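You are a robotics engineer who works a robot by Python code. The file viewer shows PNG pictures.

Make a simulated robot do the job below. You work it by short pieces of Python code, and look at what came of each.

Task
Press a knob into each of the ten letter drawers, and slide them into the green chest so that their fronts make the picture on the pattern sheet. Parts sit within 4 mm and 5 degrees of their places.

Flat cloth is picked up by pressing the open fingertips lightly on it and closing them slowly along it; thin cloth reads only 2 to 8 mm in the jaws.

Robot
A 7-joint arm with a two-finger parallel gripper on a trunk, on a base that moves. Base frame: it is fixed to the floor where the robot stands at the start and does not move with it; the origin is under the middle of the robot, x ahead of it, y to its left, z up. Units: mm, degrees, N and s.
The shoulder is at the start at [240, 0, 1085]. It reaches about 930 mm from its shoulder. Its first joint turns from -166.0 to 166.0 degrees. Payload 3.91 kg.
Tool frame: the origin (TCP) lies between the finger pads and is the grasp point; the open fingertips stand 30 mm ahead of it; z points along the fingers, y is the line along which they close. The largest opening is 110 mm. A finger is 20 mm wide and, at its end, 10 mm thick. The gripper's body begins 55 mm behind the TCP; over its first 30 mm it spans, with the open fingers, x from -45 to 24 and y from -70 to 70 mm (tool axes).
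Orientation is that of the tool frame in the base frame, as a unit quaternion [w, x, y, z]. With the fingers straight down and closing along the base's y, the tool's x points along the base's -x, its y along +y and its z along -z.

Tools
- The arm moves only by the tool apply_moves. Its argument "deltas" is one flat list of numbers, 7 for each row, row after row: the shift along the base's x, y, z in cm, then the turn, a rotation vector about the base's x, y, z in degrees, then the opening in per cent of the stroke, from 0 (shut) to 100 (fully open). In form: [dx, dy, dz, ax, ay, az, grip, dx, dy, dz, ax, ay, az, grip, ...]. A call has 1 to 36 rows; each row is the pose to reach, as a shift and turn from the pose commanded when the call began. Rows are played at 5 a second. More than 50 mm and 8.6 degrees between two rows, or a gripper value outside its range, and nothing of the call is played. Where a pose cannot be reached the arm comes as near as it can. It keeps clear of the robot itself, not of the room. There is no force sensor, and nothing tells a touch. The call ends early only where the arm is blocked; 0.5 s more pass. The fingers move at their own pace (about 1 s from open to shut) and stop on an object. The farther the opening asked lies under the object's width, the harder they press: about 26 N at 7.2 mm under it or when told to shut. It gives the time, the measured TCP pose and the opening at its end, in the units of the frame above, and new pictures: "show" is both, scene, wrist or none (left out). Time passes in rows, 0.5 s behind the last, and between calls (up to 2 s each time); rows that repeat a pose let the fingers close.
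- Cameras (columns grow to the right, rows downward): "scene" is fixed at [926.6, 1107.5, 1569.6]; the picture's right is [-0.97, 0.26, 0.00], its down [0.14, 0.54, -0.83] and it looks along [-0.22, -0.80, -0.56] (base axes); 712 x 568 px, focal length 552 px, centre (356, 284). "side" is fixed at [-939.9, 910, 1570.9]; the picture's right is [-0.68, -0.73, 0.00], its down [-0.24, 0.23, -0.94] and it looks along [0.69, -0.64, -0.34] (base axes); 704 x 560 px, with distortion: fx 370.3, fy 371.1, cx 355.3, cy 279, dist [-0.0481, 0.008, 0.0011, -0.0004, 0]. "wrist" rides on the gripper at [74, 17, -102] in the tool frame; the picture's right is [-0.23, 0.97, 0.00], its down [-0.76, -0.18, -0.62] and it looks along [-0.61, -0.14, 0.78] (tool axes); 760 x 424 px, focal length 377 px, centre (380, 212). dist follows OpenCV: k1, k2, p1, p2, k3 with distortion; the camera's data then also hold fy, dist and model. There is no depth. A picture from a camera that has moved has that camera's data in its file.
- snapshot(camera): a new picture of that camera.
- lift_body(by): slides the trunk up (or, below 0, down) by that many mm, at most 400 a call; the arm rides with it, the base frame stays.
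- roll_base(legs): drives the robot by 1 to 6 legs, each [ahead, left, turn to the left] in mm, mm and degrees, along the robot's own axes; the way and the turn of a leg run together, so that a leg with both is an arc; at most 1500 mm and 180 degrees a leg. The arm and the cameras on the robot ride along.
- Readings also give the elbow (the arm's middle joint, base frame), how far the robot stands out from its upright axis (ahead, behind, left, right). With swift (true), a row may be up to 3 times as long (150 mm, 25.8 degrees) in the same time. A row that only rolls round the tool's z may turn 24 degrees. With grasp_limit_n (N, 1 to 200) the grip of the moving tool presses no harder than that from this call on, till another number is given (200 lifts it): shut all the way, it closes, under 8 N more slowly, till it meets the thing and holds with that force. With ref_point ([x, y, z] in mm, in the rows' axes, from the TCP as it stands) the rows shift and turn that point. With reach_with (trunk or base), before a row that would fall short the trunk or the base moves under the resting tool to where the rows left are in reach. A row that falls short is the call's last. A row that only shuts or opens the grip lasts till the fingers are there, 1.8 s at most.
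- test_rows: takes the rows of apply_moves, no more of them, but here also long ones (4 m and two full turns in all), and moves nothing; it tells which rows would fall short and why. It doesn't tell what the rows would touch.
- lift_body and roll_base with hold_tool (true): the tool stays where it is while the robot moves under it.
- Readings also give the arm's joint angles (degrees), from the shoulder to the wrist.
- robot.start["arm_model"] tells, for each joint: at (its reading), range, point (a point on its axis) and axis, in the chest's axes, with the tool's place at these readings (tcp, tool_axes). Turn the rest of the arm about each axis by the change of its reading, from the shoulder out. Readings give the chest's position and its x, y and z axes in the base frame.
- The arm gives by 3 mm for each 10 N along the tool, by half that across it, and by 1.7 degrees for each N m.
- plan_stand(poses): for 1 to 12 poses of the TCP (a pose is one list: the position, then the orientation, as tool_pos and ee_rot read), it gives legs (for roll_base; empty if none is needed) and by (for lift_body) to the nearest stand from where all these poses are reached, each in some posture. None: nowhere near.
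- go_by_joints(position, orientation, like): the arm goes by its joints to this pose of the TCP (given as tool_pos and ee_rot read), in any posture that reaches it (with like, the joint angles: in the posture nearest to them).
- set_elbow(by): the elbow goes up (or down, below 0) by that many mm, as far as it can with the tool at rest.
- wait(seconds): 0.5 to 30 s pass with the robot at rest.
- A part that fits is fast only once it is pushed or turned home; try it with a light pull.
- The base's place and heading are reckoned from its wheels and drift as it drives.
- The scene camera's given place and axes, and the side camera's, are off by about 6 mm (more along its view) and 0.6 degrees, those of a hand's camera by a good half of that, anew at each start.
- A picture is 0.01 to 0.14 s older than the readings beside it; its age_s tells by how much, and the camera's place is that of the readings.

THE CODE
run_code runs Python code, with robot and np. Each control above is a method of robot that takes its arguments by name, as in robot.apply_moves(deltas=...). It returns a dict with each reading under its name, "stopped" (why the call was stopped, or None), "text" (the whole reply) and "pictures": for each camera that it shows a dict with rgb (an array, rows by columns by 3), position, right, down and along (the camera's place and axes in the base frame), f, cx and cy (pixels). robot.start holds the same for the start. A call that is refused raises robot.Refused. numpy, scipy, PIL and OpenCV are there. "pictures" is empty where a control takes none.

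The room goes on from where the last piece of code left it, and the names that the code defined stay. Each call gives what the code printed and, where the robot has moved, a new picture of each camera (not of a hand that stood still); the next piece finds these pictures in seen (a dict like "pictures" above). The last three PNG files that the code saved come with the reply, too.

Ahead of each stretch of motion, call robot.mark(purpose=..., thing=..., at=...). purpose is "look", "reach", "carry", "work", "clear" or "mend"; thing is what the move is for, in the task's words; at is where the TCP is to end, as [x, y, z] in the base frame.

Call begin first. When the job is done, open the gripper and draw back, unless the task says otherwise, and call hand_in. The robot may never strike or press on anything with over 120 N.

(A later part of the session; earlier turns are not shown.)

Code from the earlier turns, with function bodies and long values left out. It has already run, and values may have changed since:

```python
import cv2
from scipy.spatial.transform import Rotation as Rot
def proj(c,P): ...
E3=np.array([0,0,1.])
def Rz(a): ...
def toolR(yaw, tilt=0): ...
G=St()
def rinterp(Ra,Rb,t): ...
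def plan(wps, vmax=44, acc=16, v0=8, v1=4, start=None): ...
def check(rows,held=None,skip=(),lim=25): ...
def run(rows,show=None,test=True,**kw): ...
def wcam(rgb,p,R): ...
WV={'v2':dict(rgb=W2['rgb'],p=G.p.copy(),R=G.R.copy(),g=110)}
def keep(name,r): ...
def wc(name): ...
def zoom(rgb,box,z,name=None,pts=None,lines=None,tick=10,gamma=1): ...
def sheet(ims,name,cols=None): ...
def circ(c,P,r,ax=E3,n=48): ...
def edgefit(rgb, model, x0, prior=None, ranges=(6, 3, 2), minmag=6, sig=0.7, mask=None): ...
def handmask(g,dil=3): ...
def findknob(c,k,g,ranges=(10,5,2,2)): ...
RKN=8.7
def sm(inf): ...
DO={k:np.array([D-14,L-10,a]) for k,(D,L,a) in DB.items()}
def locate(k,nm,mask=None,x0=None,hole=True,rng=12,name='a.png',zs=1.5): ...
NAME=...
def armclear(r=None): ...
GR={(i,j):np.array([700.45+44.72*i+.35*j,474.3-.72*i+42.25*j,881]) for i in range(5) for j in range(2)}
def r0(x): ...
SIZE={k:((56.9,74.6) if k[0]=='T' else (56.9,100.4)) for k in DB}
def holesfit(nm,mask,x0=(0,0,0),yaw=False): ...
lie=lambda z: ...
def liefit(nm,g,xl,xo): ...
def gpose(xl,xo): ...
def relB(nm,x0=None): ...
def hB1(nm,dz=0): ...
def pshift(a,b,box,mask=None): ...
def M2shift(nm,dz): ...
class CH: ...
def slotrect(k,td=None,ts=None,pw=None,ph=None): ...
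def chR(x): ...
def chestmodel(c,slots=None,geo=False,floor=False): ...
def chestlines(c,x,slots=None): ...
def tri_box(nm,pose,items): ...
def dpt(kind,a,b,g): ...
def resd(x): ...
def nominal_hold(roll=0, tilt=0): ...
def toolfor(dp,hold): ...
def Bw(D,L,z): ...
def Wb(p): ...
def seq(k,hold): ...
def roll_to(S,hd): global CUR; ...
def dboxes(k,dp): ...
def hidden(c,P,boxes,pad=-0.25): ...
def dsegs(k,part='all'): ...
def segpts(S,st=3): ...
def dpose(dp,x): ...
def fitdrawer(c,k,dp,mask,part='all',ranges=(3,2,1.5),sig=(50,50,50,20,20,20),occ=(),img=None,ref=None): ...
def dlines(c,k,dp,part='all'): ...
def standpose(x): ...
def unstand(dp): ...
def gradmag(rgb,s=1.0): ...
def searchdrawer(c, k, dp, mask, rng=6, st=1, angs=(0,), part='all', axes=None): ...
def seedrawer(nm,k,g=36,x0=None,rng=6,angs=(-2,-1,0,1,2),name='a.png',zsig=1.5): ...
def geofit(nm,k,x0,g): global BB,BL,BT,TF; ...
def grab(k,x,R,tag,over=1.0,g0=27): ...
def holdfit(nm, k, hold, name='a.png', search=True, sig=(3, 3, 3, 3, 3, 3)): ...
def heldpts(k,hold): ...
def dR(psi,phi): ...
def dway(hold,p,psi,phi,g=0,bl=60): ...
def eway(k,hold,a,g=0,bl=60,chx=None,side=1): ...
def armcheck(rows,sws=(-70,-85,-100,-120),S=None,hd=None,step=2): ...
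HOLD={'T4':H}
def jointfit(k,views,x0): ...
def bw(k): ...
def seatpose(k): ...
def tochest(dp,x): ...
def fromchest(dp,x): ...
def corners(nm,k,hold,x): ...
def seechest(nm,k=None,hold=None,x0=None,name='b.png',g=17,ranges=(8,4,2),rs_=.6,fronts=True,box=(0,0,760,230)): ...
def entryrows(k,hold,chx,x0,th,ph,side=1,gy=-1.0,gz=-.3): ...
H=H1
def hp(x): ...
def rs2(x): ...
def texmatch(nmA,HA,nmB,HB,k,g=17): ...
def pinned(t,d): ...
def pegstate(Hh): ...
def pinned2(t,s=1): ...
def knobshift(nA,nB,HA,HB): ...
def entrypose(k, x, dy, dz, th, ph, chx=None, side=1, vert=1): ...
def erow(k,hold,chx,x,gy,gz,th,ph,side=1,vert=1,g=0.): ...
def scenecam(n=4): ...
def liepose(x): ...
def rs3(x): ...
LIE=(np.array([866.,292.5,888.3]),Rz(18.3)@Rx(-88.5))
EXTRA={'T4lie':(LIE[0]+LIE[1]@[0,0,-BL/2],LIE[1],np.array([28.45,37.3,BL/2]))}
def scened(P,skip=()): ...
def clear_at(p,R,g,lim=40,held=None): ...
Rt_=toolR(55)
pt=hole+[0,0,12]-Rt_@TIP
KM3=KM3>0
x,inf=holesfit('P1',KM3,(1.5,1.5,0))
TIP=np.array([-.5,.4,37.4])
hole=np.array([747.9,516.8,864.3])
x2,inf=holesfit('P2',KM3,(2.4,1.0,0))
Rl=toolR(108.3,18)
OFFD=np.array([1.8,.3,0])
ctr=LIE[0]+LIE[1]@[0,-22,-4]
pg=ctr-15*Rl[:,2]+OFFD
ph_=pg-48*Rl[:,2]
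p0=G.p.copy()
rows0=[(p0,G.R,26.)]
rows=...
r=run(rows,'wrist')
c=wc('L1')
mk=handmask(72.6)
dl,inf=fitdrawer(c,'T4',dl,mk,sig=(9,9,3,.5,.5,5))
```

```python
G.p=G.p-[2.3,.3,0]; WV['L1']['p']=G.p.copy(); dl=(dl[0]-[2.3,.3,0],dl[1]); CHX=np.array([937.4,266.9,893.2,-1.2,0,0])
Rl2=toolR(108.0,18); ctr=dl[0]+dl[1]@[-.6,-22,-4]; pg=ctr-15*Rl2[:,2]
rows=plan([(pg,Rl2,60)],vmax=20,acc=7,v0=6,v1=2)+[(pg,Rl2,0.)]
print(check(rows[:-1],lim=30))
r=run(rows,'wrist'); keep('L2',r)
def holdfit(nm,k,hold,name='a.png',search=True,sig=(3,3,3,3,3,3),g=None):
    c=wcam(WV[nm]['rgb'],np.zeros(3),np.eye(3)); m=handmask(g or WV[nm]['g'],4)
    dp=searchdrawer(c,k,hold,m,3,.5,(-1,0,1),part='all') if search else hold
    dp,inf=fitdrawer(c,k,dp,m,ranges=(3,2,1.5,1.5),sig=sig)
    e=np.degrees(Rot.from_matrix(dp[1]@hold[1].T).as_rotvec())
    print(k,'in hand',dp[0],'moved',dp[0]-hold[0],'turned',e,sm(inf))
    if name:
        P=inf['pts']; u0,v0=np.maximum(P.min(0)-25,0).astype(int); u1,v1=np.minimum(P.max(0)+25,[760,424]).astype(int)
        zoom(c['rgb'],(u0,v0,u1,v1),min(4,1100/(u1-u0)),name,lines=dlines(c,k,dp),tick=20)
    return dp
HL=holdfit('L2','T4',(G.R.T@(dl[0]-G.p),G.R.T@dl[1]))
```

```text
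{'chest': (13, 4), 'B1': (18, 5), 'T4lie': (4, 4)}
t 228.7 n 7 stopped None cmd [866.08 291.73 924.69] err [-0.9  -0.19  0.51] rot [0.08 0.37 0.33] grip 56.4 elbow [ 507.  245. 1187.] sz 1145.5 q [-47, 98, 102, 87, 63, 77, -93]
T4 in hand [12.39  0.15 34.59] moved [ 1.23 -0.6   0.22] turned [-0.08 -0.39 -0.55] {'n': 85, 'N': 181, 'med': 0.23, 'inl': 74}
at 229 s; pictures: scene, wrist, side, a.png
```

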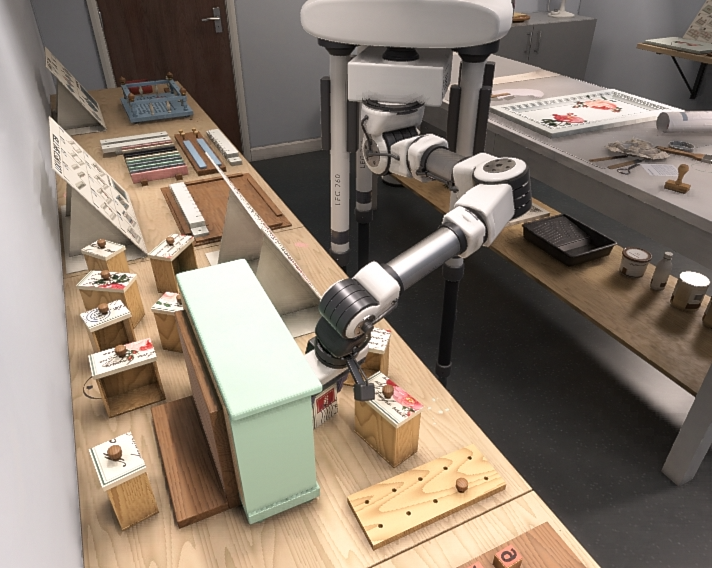

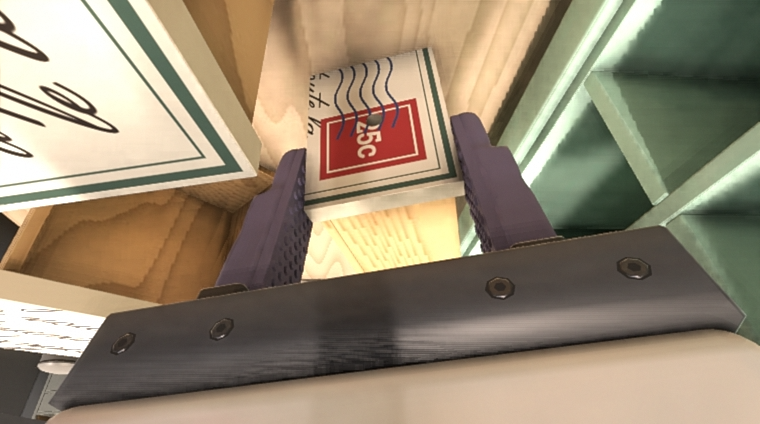

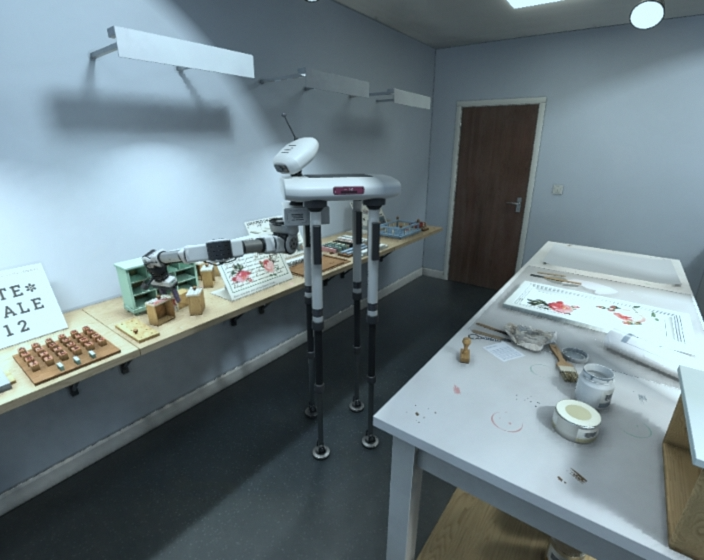

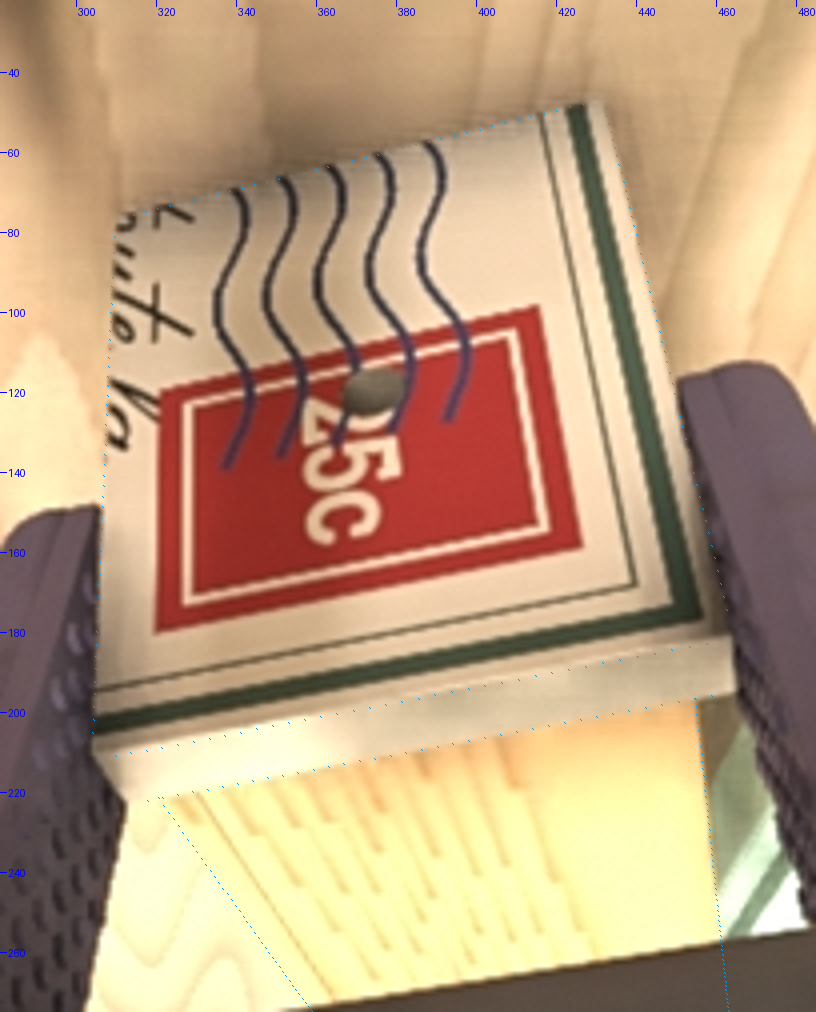

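```python
EXTRA.pop('T4lie')
dp0=(G.p+G.R@HL[0],G.R@HL[1]); Rup=Rz(-90)
def tw(hold,p,R,g=0,bl=60): t=toolfor((np.array(p,float),R),hold); return (t[0],t[1],g,bl)
wps=[tw(HL,dp0[0]+[-10,0,25],dp0[1],bl=15),tw(HL,dp0[0]+[-34,10,140],rinterp(dp0[1],Rup,.06),bl=40),tw(HL,(770,335,1095),rinterp(dp0[1],Rup,.5),bl=100),tw(HL,(706,358,1070),rinterp(dp0[1],Rup,.95),bl=50),tw(HL,(705,358,966),Rup)]
rows=plan(wps,vmax=45,acc=10,v0=4,v1=3)
cl=check(rows[1:],heldpts('T4',HL),lim=45); print(len(rows),cl); armcheck(rows,(-78,-100,-120))
assert min(v[0] for a,v in cl.items() if a not in('table','chest'))>14 and cl['chest'][0]>3
robot.mark(purpose='mend',thing='drawer '+NAME['T4'],at=Bw(*rows[-1][0]).tolist())
r=run(rows,'wrist'); keep('L3',r); print(armclear())
HL2=holdfit('L3','T4',HL,search=False)
```

```text
25 {'table': (10, 0), 'chest': (8, 0), 'M2': (13, 3), 'B1': (23, 23)}
-78 {'up': ('M2', 261, 0), 'el': ('M2', 236, 0), 'fo': ('chest', 40, 0)} q6 33 84 q7 -93 95
-100 {'up': ('M2', 209, 0), 'el': ('M2', 182, 0), 'fo': ('chest', 40, 0)} q6 45 98 q7 -98 71
-120 {'up': ('M2', 158, 0), 'el': ('M2', 131, 0), 'fo': ('chest', 40, 0)} q6 58 113 q7 -99 59
dist 422 570
Traceback (most recent call last):
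  File "code127", line 8, in <module>
    assert min(v[0] for a,v in cl.items() if a not in('table','chest'))>14 and cl['chest'][0]>3
           ^^^^^^^^^^^^^^^^^^^^^^^^^^^^^^^^^^^^^^^^^^^^^^^^^^^^^^^^^^^^^^^^^^^^^^^^^^^^^^^^^^^^
AssertionError
at 229 s; pictures: none, as the robot has not moved
```

```python
wps[1]=tw(HL,dp0[0]+[-28,14,145],rinterp(dp0[1],Rup,.03),bl=35)
rows=plan(wps,vmax=45,acc=10,v0=4,v1=3)
cl=check(rows[1:],heldpts('T4',HL),lim=45); print(len(rows),cl,check(rows[1:],lim=45))
assert min(v[0] for a,v in cl.items() if a not in('table','chest'))>12 and cl['chest'][0]>6
robot.mark(purpose='mend',thing='drawer '+NAME['T4'],at=Bw(*rows[-1][0]).tolist())
r=run(rows,'wrist'); keep('L3',r); print(armclear())
HL2=holdfit('L3','T4',HL,search=False)
```

```text
26 {'table': (9, 0), 'chest': (8, 0), 'M2': (20, 8), 'B1': (23, 24)} {'chest': (18, 0), 'B1': (25, 0)}
t 234.2 n 26 stopped None cmd [668.26 357.97 965.71] err [-1.68  1.22  0.39] rot [-0.41 -0.04  0.61] grip 56.4 elbow [287.  65. 930.] sz 1147.6 q [-99, 52, 78, 107, 70, 64, 55]
({'upper': ('table', 259), 'elbow': ('table', 292), 'fore': ('table', 202)}, 'swivel', -128, 'dist', 486, array([ 515., -114., 1148.]))
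T4 in hand [12.67  0.25 34.37] moved [ 0.28  0.09 -0.22] turned [0.04 0.23 0.14] {'n': 108, 'N': 182, 'med': 0.12, 'inl': 106}
at 234 s; pictures: scene, wrist, side, a.png
```

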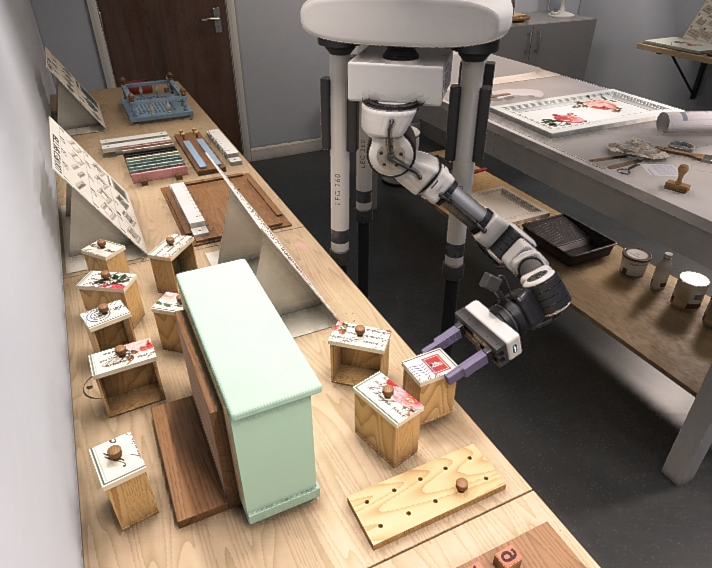

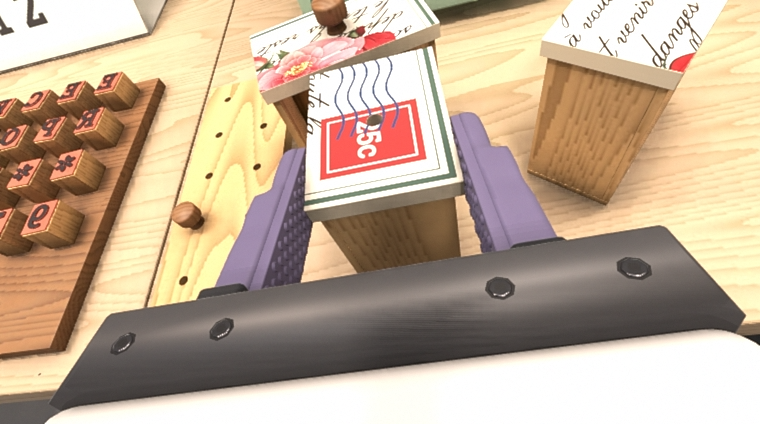

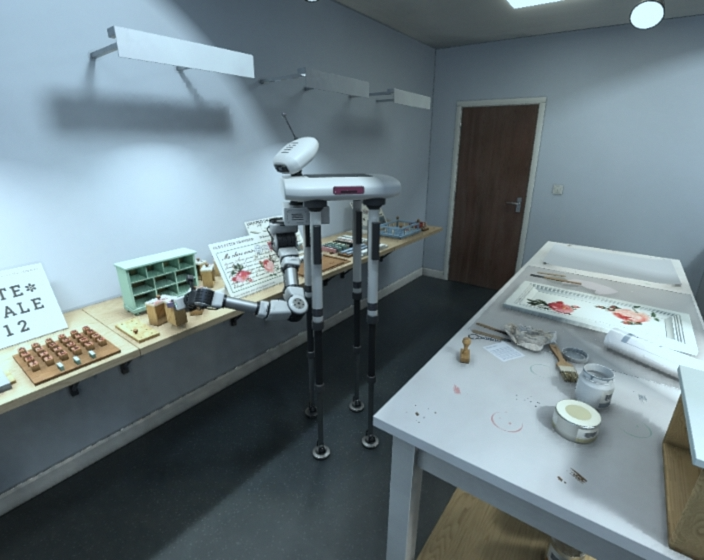

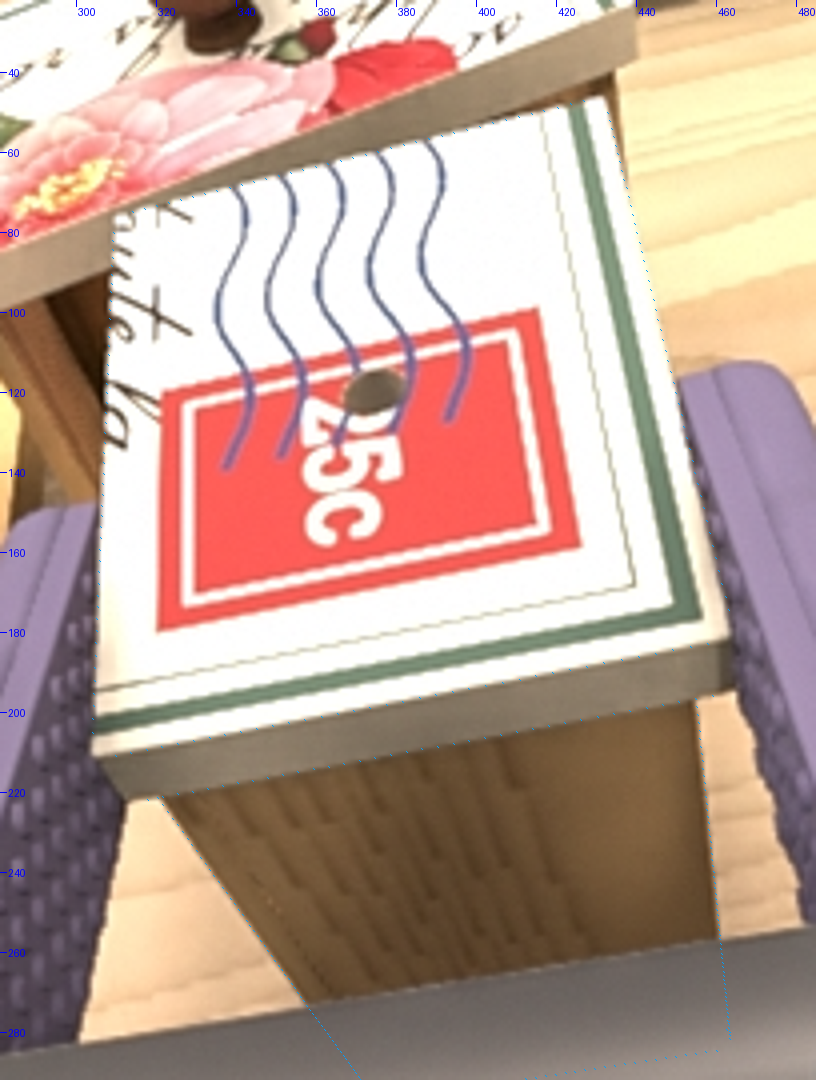

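```python
xm2=seedrawer('L3','M2',g=57,name=None,zsig=3)
zdown=953.3+np.clip(xm2[3]-954.5,-1,1)*.5
t=tw(HL2,(705,358,zdown),Rup)
rows=plan([t],vmax=6,acc=3,v0=3,v1=1.5)+[(t[0],t[1],63.)]
Rk=toolR(-50); pk=np.array([745.8,516.2,881-17.5+30+17.5+8-17.5]); pk[2]=881+2.5+8+30
rows+=plan([(t[0]+[-4,0,38],t[1],63,20),((715,440,1030),rinterp(t[1],Rk,.6),45,70),((pk[0],pk[1]-4,990),Rk,33,50),(pk,Rk,33)],vmax=46,acc=14,v0=6,v1=3,start=rows[-1])
DO['T4']=np.array([705,358,-90.])
print(len(rows),check(rows[7:],lim=45)); armcheck(rows,(-78,-128))
robot.mark(purpose='mend',thing='knob of drawer '+NAME['T4'],at=Bw(pk[0],pk[1],898.5).tolist())
r=run(rows,'wrist'); keep('K1',r); print(armclear())
c=wc('K1'); kk,inf=findknob(c,np.array([745.8,516.2,881.]),36); print(kk,sm(inf))
m_=handmask(36).astype(np.uint8); cv2.circle(m_,tuple(proj(c,kk-[0,0,8]).astype(int).tolist()),38,0,-1)
x2,inf=holesfit('K1',m_>0,(0,0,0)); print(x2,sm(inf))
zoom(c['rgb'],(280,50,480,230),5,'a.png',lines=[circ(c,kk,8.7)],tick=20)
```

```text
M2 seen [763.53 225.38  46.86 952.91] tilt [-0.33  0.04] {'n': 174, 'N': 277, 'med': 0.19, 'inl': 164}
22 {'T4': (2, 2), 'tray': (26, 14), 'table': (42, 14)}
-78 {'up': ('T4', 234, 21), 'el': ('T4', 207, 21), 'fo': ('T4', 131, 21)} q6 37 85 q7 76 96
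-128 {'up': ('T4', 150, 20), 'el': ('T4', 123, 20), 'fo': ('T4', 83, 21)} q6 64 110 q7 54 98
dist 482 670
t 239.6 n 22 stopped None cmd [745.8 516.2 921.5] err [-1.26 -0.77  0.1 ] rot [ 0.14 -0.21  0.15] grip 36.7 elbow [ 506.  248. 1136.] sz 1147.6 q [-48, 88, 91, 55, 91, 88, 92]
({'upper': ('T4', 211), 'elbow': ('T4', 184), 'fore': ('T4', 121)}, 'swivel', -90, 'dist', 670, array([ 515., -114., 1148.]))
[746.44 516.37 881.  ] {'n': 56, 'N': 56, 'med': 0.24, 'inl': 47}
[ 0.28 -0.06  0.53] {'n': 96, 'N': 300, 'med': 0.42, 'inl': 69}
at 240 s; pictures: scene, wrist, side, a.png
```

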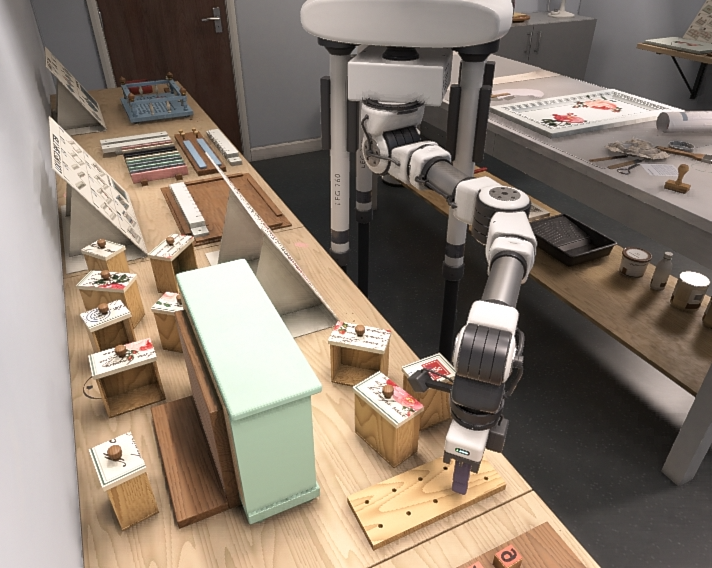

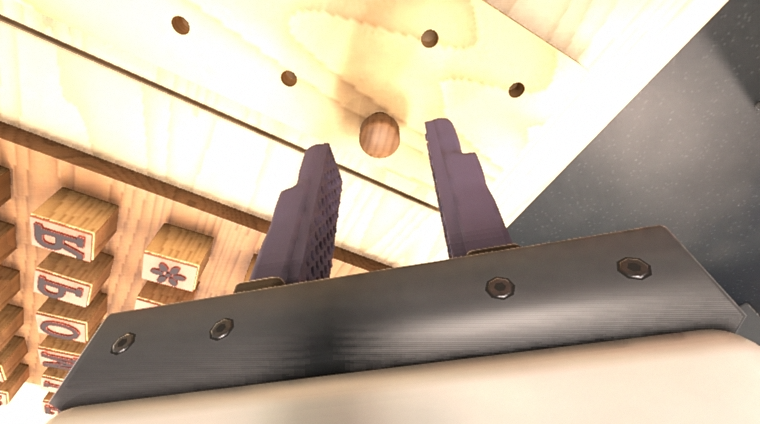

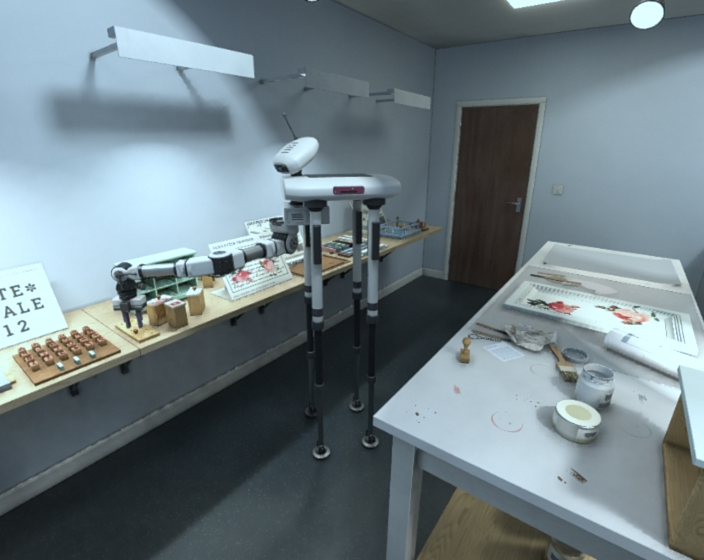

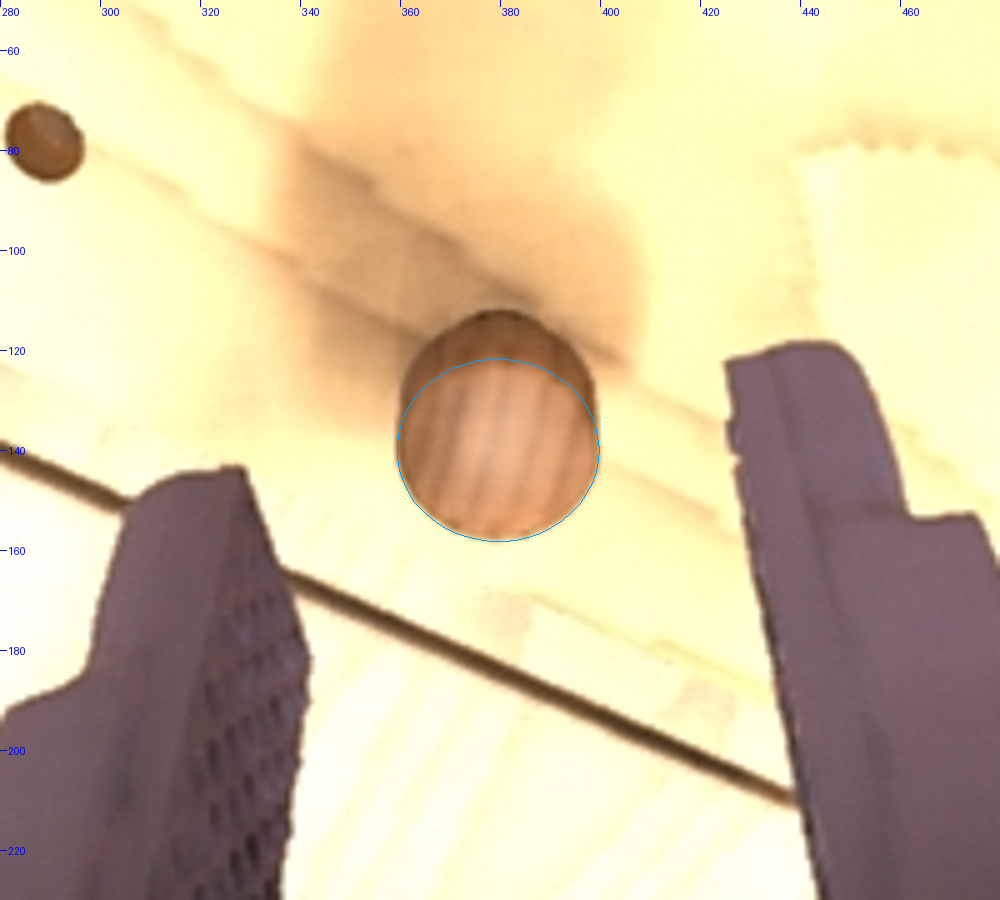

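```python
pg=np.array([746.1,516.1,881.3+17.2])
rows=plan([(pg,Rk,25)],vmax=12,acc=5,v0=5,v1=2)+[(pg,Rk,0.)]
r=run(rows,'wrist'); keep('K2',r)
x2,inf=holesfit('K2',KM3,(0,0,0)); print('tray',x2,sm(inf))
c=wc('K2'); rim=G.R.T@(GR[(1,1)]+x2-G.p); print('rim in tool',rim)
assert 15.5<r['grip_width']<17.5 and 15.8<rim[2]<19
Rp=toolR(-88); ZRIM=rim[2]; pt=np.array([704.5,358.5,954+ZRIM+24.2+11])
rows=[(pg+[0,0,dz],Rk,0.) for dz in(2,6)]
rows+=plan([(pg+[0,0,40],Rk,0,20),((738,490,1035),rinterp(Rk,Rp,.4),0,60),((706,365,1035),Rp,0,40),(pt,Rp,0)],vmax=42,acc=12,v0=9,v1=3,start=rows[-1])
print(check(rows[3:],np.array([[0,0,42.]]),lim=30))
robot.mark(purpose='mend',thing='knob of drawer '+NAME['T4'],at=Bw(704.5,358.5,988).tolist())
r=run(rows,'wrist'); keep('K3',r)
def knobx(nm,zk):
    c=wcam(WV[nm]['rgb'],np.zeros(3),np.eye(3))
    def m(x):
        P=np.array([x[0],0.2,zk]); v=c['position']-P; v[2]=0; v/=np.linalg.norm(v); w=np.cross(E3,v)
        arc=lambda a:P+RKN*(v*np.cos(np.radians(a)[:,None])+w*np.sin(np.radians(a)[:,None]))
        A=np.arange(140,221,4.); return proj(c,arc(A)),proj(c,arc(A+1)),np.zeros(len(A))
    return edgefit(c['rgb'],m,[0.],ranges=(3,2,1.5))[0][0]
print('knob x',knobx('K2',ZRIM),knobx('K3',ZRIM))
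x4=seedrawer('K3','T4',g=17,name='b.png')
x4h,inf=locate('T4','K3',mask=KM3,x0=x4,name='a.png')
```

```text
t 241.8 n 6 stopped None cmd [746.1 516.1 898.5] err [-0.38  0.73 -1.4 ] rot [-0.02 -0.26  0.15] grip 16.4 elbow [ 506.  247. 1123.] sz 1147.6 q [-48, 87, 92, 54, 92, 86, 93]
tray [ 0.32 -0.45  1.1 ] {'n': 103, 'N': 300, 'med': 0.59, 'inl': 64}
rim in tool [ 0.38  0.66 16.4 ]
{'table': (25, 0), 'tray': (9, 0), 'T4': (-8, 9)}
t 244.8 n 13 stopped None cmd [ 704.5  358.5 1005.6] err [-0.71 -0.04 -0.4 ] rot [-0.15  0.17  0.37] grip 16.4 elbow [ 373.  218. 1174.] sz 1147.2 q [-69, 94, 84, 100, 85, 95, 105]
knob x 0.7864678931298561 0.13124548806375372
T4 seen [704.84 356.92 -89.75 954.84] tilt [ 0.13 -0.1 ] {'n': 150, 'N': 187, 'med': 0.13, 'inl': 147}
T4 front [704.87 357.07 -89.84 954.53] {'n': 62, 'N': 114, 'med': 0.16, 'inl': 57}
at 245 s; pictures: scene, wrist, side, b.png, a.png
```

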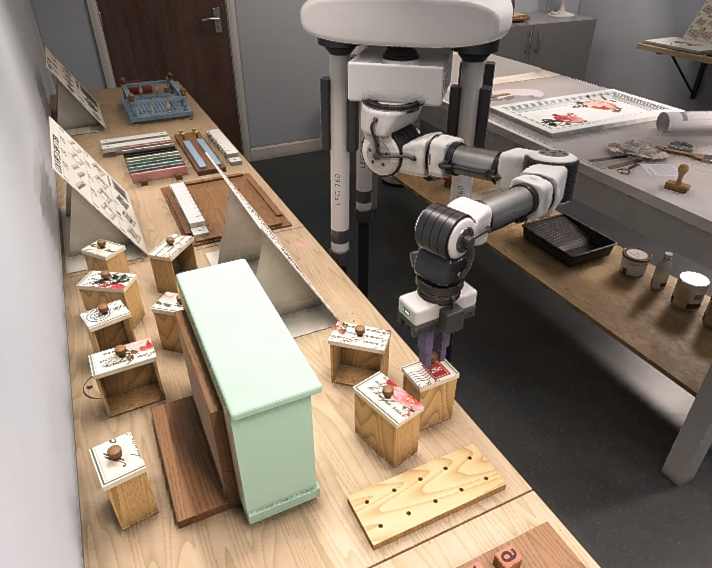

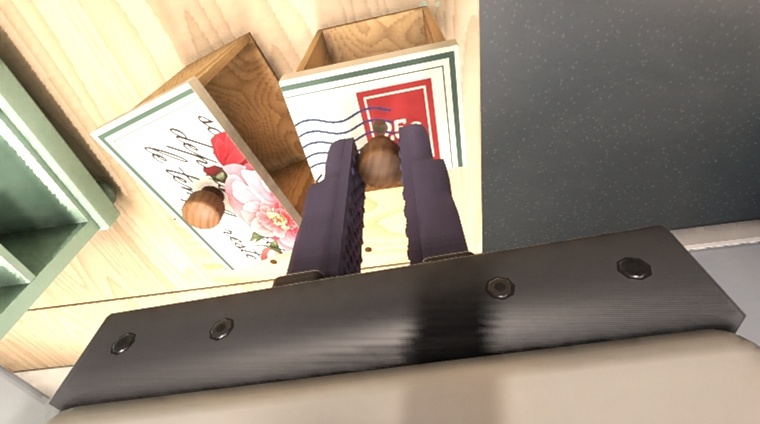

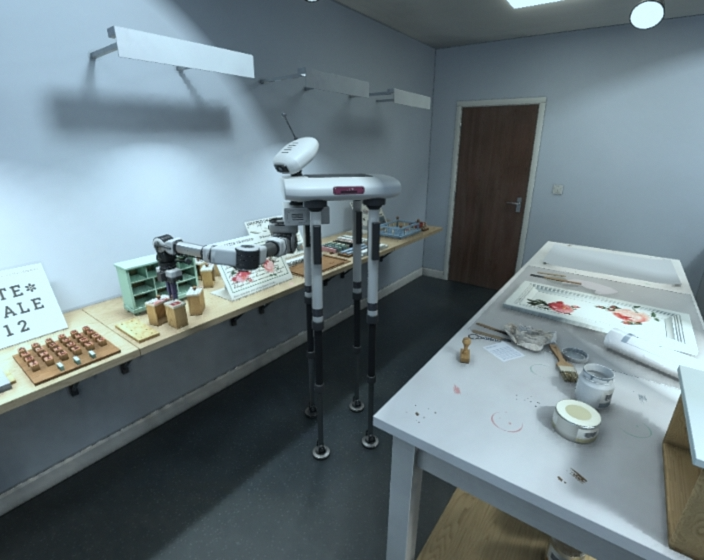

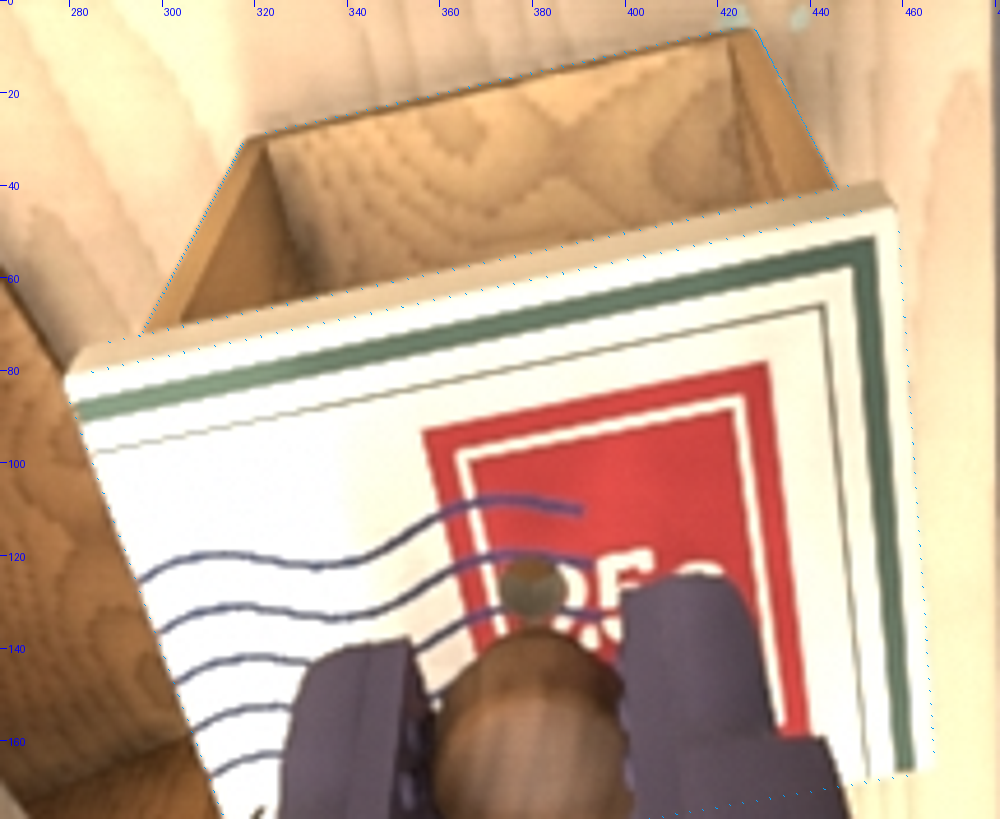

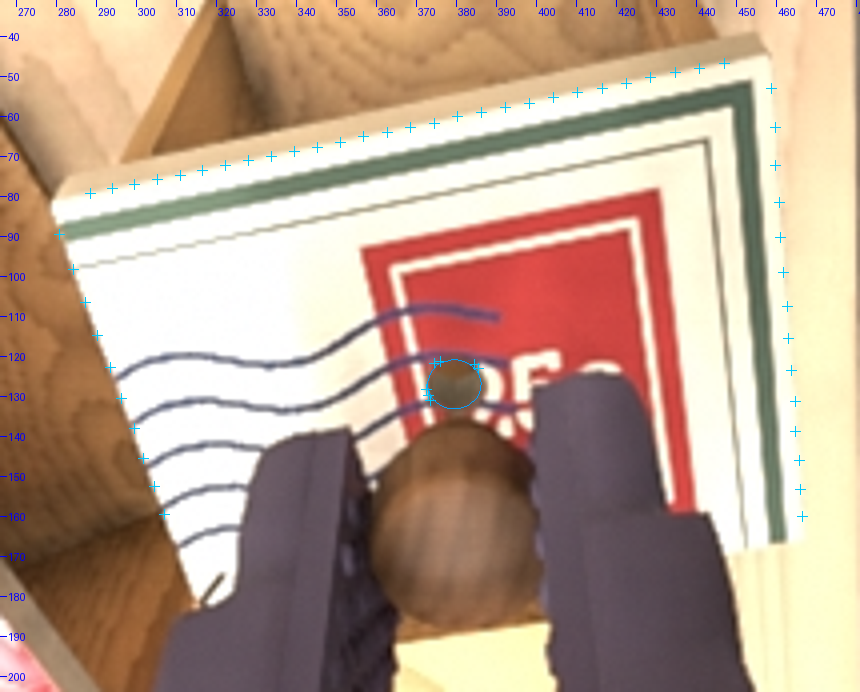

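```python
zt=954.5+ZRIM+24.2; q=np.array([705.0,357.4])
rows=[(np.r_[q,zt+dz],Rp,0.) for dz in(7,3,.5,-2,-4)]
r=run(rows,'wrist'); keep('K4',r)
x4b=seedrawer('K4','T4',g=17,x0=x4,rng=3,name='b.png',zsig=4); print('front in tool',G.R.T@(np.r_[x4b[:2],x4b[3]]-G.p),'home at',ZRIM+16.2,'knob x',knobx('K4',ZRIM))
```

```text
t 246.1 n 5 stopped None cmd [705.  357.4 991.1] err [-0.07  0.64  0.6 ] rot [-0.15  0.17  0.37] grip 16.4 elbow [ 374.  217. 1167.] sz 1147.2 q [-69, 93, 85, 101, 86, 94, 105]
T4 seen [704.98 356.97 -89.78 953.4 ] tilt [ 0.15 -0.24] {'n': 158, 'N': 187, 'med': 0.13, 'inl': 156}
front in tool [ 0.43  0.04 37.71] home at 32.604678172971106 knob x 0.6129123262042604
at 246 s; pictures: scene, wrist, side, b.png
```

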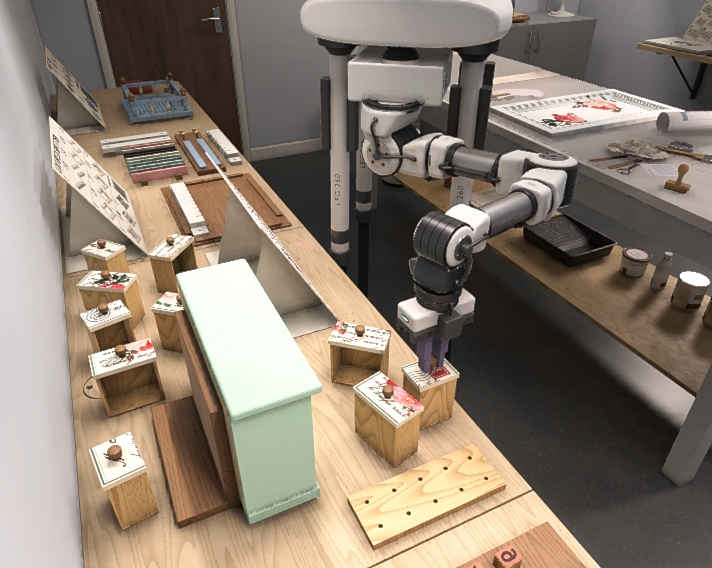

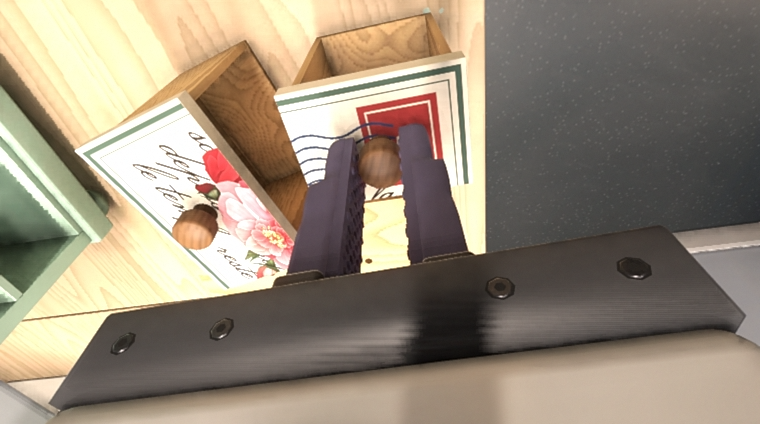

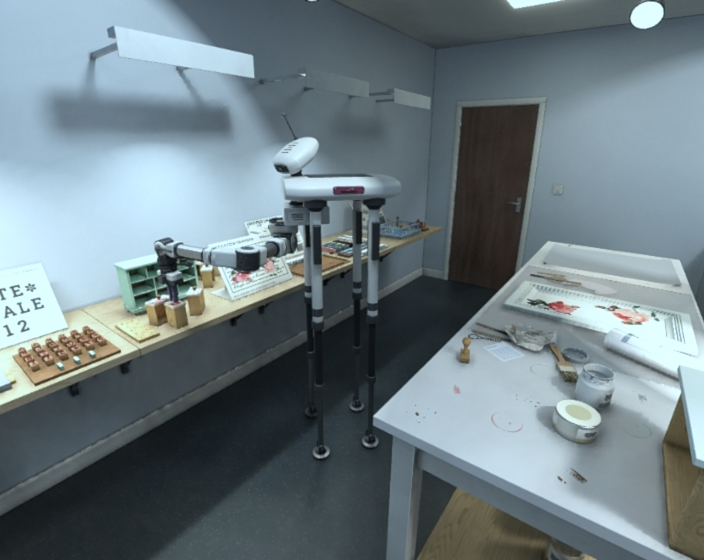

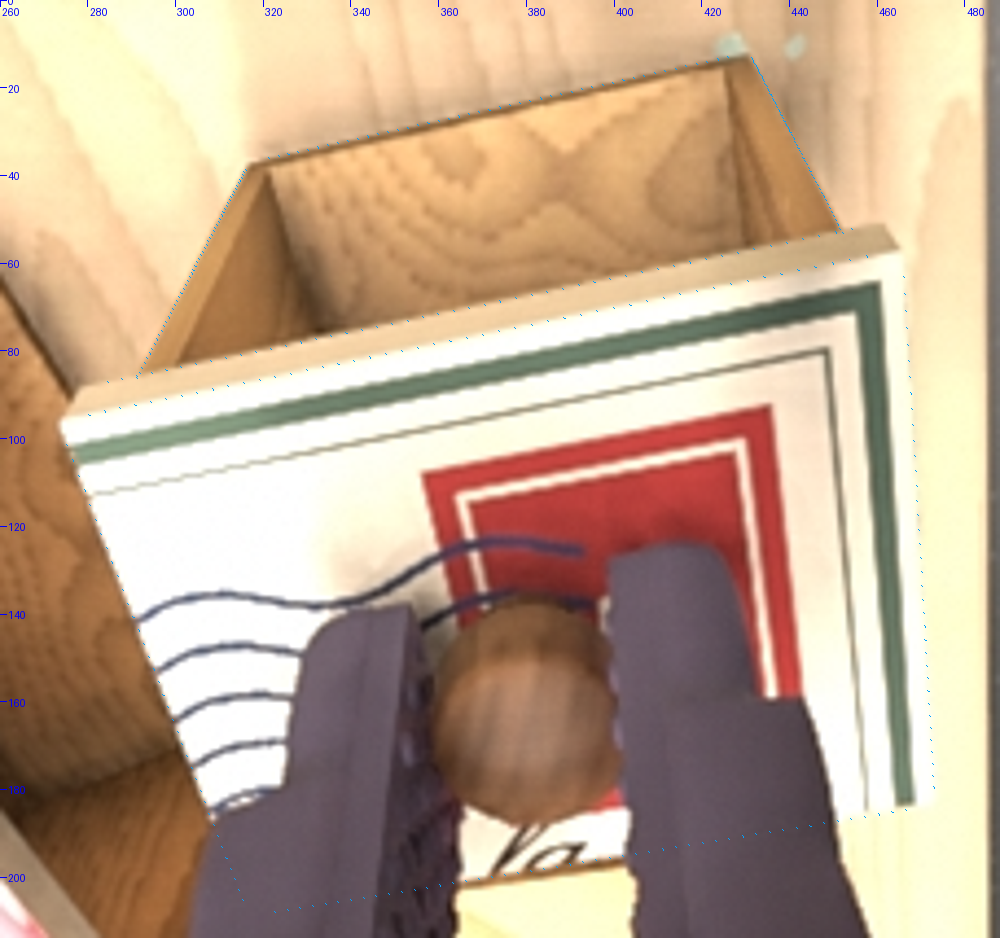

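```python
zh=954.0+ZRIM+16.2
robot.mark(purpose='work',thing='knob of drawer '+NAME['T4'],at=Bw(*q,zh).tolist())
r=run([(np.r_[q,zh+dz],Rp,0.) for dz in(1.5,-1.5,-4.5,-6.5)],'wrist'); keep('K5',r)
Hk=holdfit('K5','T4',(np.array([.4,.1,32.6]),G.R.T@Rz(-89.8)),search=False,name=None); print('knob x',knobx('K5',ZRIM))
assert Hk[0][2]<33.6
r=run([(np.r_[q,zh+dz],Rp,0.) for dz in(-2,1.5,3.5)],'wrist'); keep('K6',r)
Hk2=holdfit('K6','T4',Hk,search=False); print('front z',(G.p+G.R@Hk2[0])[2],'knob x',knobx('K6',ZRIM))
```

```text
t 247.1 n 4 stopped None cmd [705.  357.4 980.1] err [-1.34  0.88  7.6 ] rot [0.09 0.07 0.37] grip 16.4 elbow [ 374.  216. 1164.] sz 1147.4 q [-69, 92, 86, 101, 87, 94, 105]
T4 in hand [ 0.82 -0.01 32.86] moved [ 0.42 -0.11  0.26] turned [-0.21  0.04 -0.05] {'n': 157, 'N': 187, 'med': 0.15, 'inl': 153}
knob x 0.6303382418936456
t 248.1 n 3 stopped None cmd [705.  357.4 990.1] err [-0.36  0.7  -0.5 ] rot [-0.15  0.17  0.28] grip 16.4 elbow [ 373.  218. 1166.] sz 1147.0 q [-69, 93, 85, 101, 86, 94, 105]
T4 in hand [ 0.85 -0.01 32.85] moved [ 0.02  0.   -0.02] turned [ 0.1  -0.09  0.01] {'n': 140, 'N': 187, 'med': 0.14, 'inl': 135}
front z 957.2593444828357 knob x 0.6113107964702895
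at 248 s; pictures: scene, wrist, side, a.png
```

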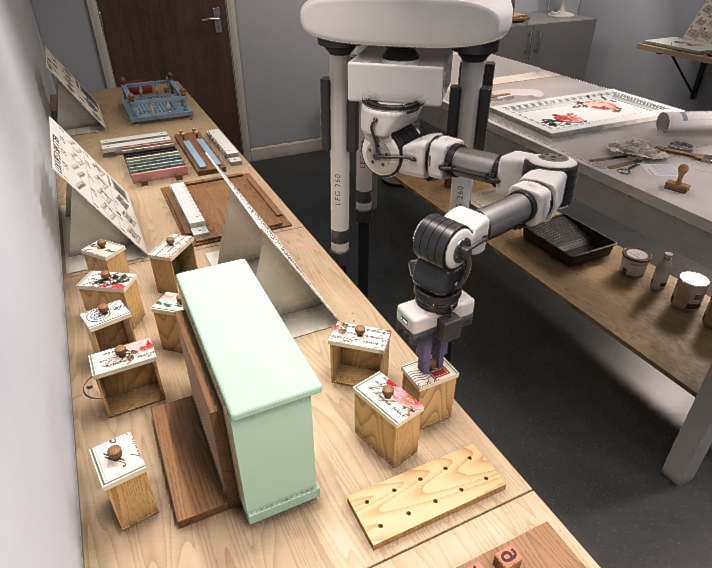

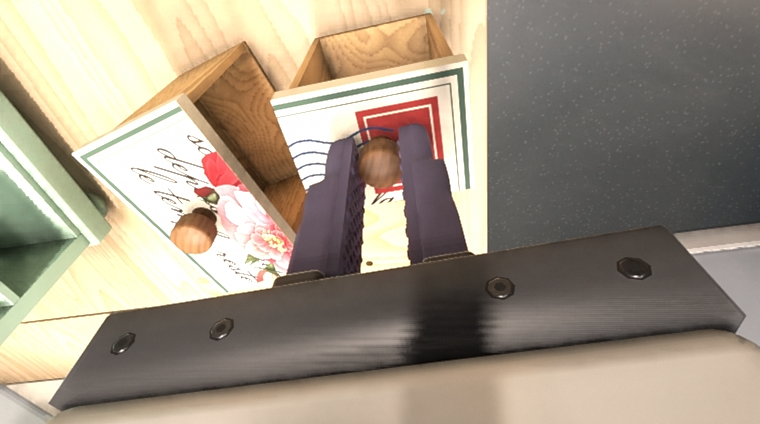

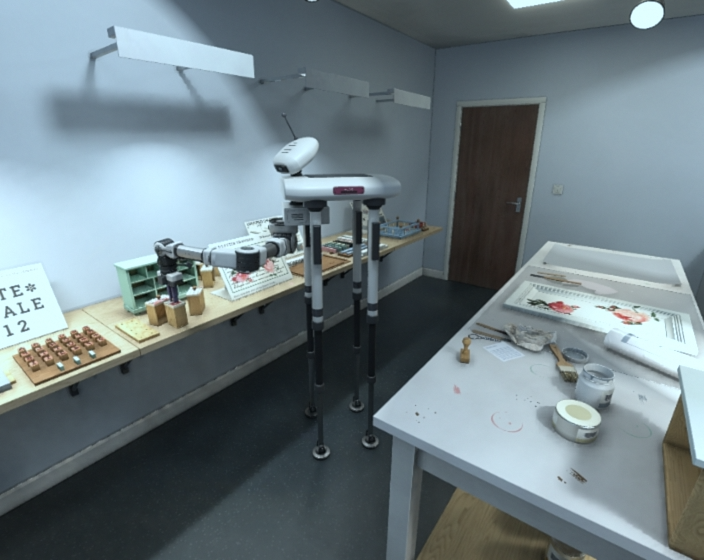

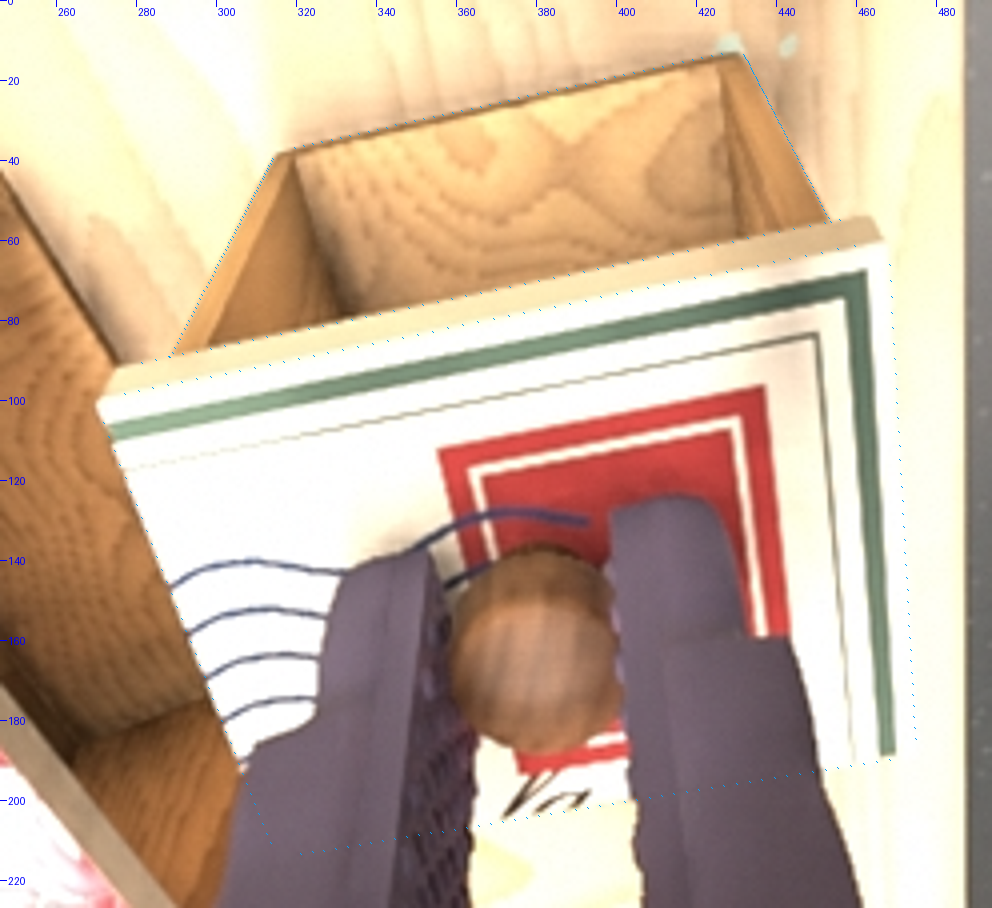

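```python
GZ=19.
def gopen(k,extra): return min(100,(SIZE[k][1]+extra)/1.1)
dpw=(G.p+G.R@Hk2[0],G.R@Hk2[1]); a4=unstand(dpw)[2]; Rg=toolR(a4); pg=np.array([dpw[0][0],dpw[0][1],954+GZ])
p1=np.r_[q,zh-.3]
rows=[(np.r_[q,zh+1.2],Rp,0.),(p1,Rp,0.),(p1,Rp,gopen('T4',11))]
rows+=plan([(pg,Rg,gopen('T4',11))],vmax=8,acc=4,v0=4,v1=2,start=rows[-1])+[(pg,Rg,0.)]
print(check(rows[2:-1],lim=30))
robot.mark(purpose='reach',thing='drawer '+NAME['T4'],at=Bw(*pg).tolist())
r=run(rows,'wrist'); keep('T4g2',r)
def edgehold(roll=0,tilt=0):
    Rt=toolR(roll,tilt); pt=np.array([0,0,-4.])-(GZ+4)*Rt[:,2]
    return Rt.T@(-pt),Rt.T
HOLD['T4']=holdfit('T4g2','T4',edgehold())
```

```text
{'T4': (3, 0), 'B1': (12, 4)}
t 251.8 n 8 stopped None cmd [705.04 356.56 973.  ] err [-0.43  0.84  0.9 ] rot [-0.16  0.01  0.1 ] grip 74.4 elbow [ 373.  220. 1160.] sz 1147.1 q [-69, 92, 87, 102, 88, 93, 107]
T4 in hand [-0.65 -0.05 18.75] moved [-0.65 -0.05 -0.25] turned [-0.35 -0.03 -0.01] {'n': 163, 'N': 189, 'med': 0.13, 'inl': 154}
at 252 s; pictures: scene, wrist, side, a.png
```

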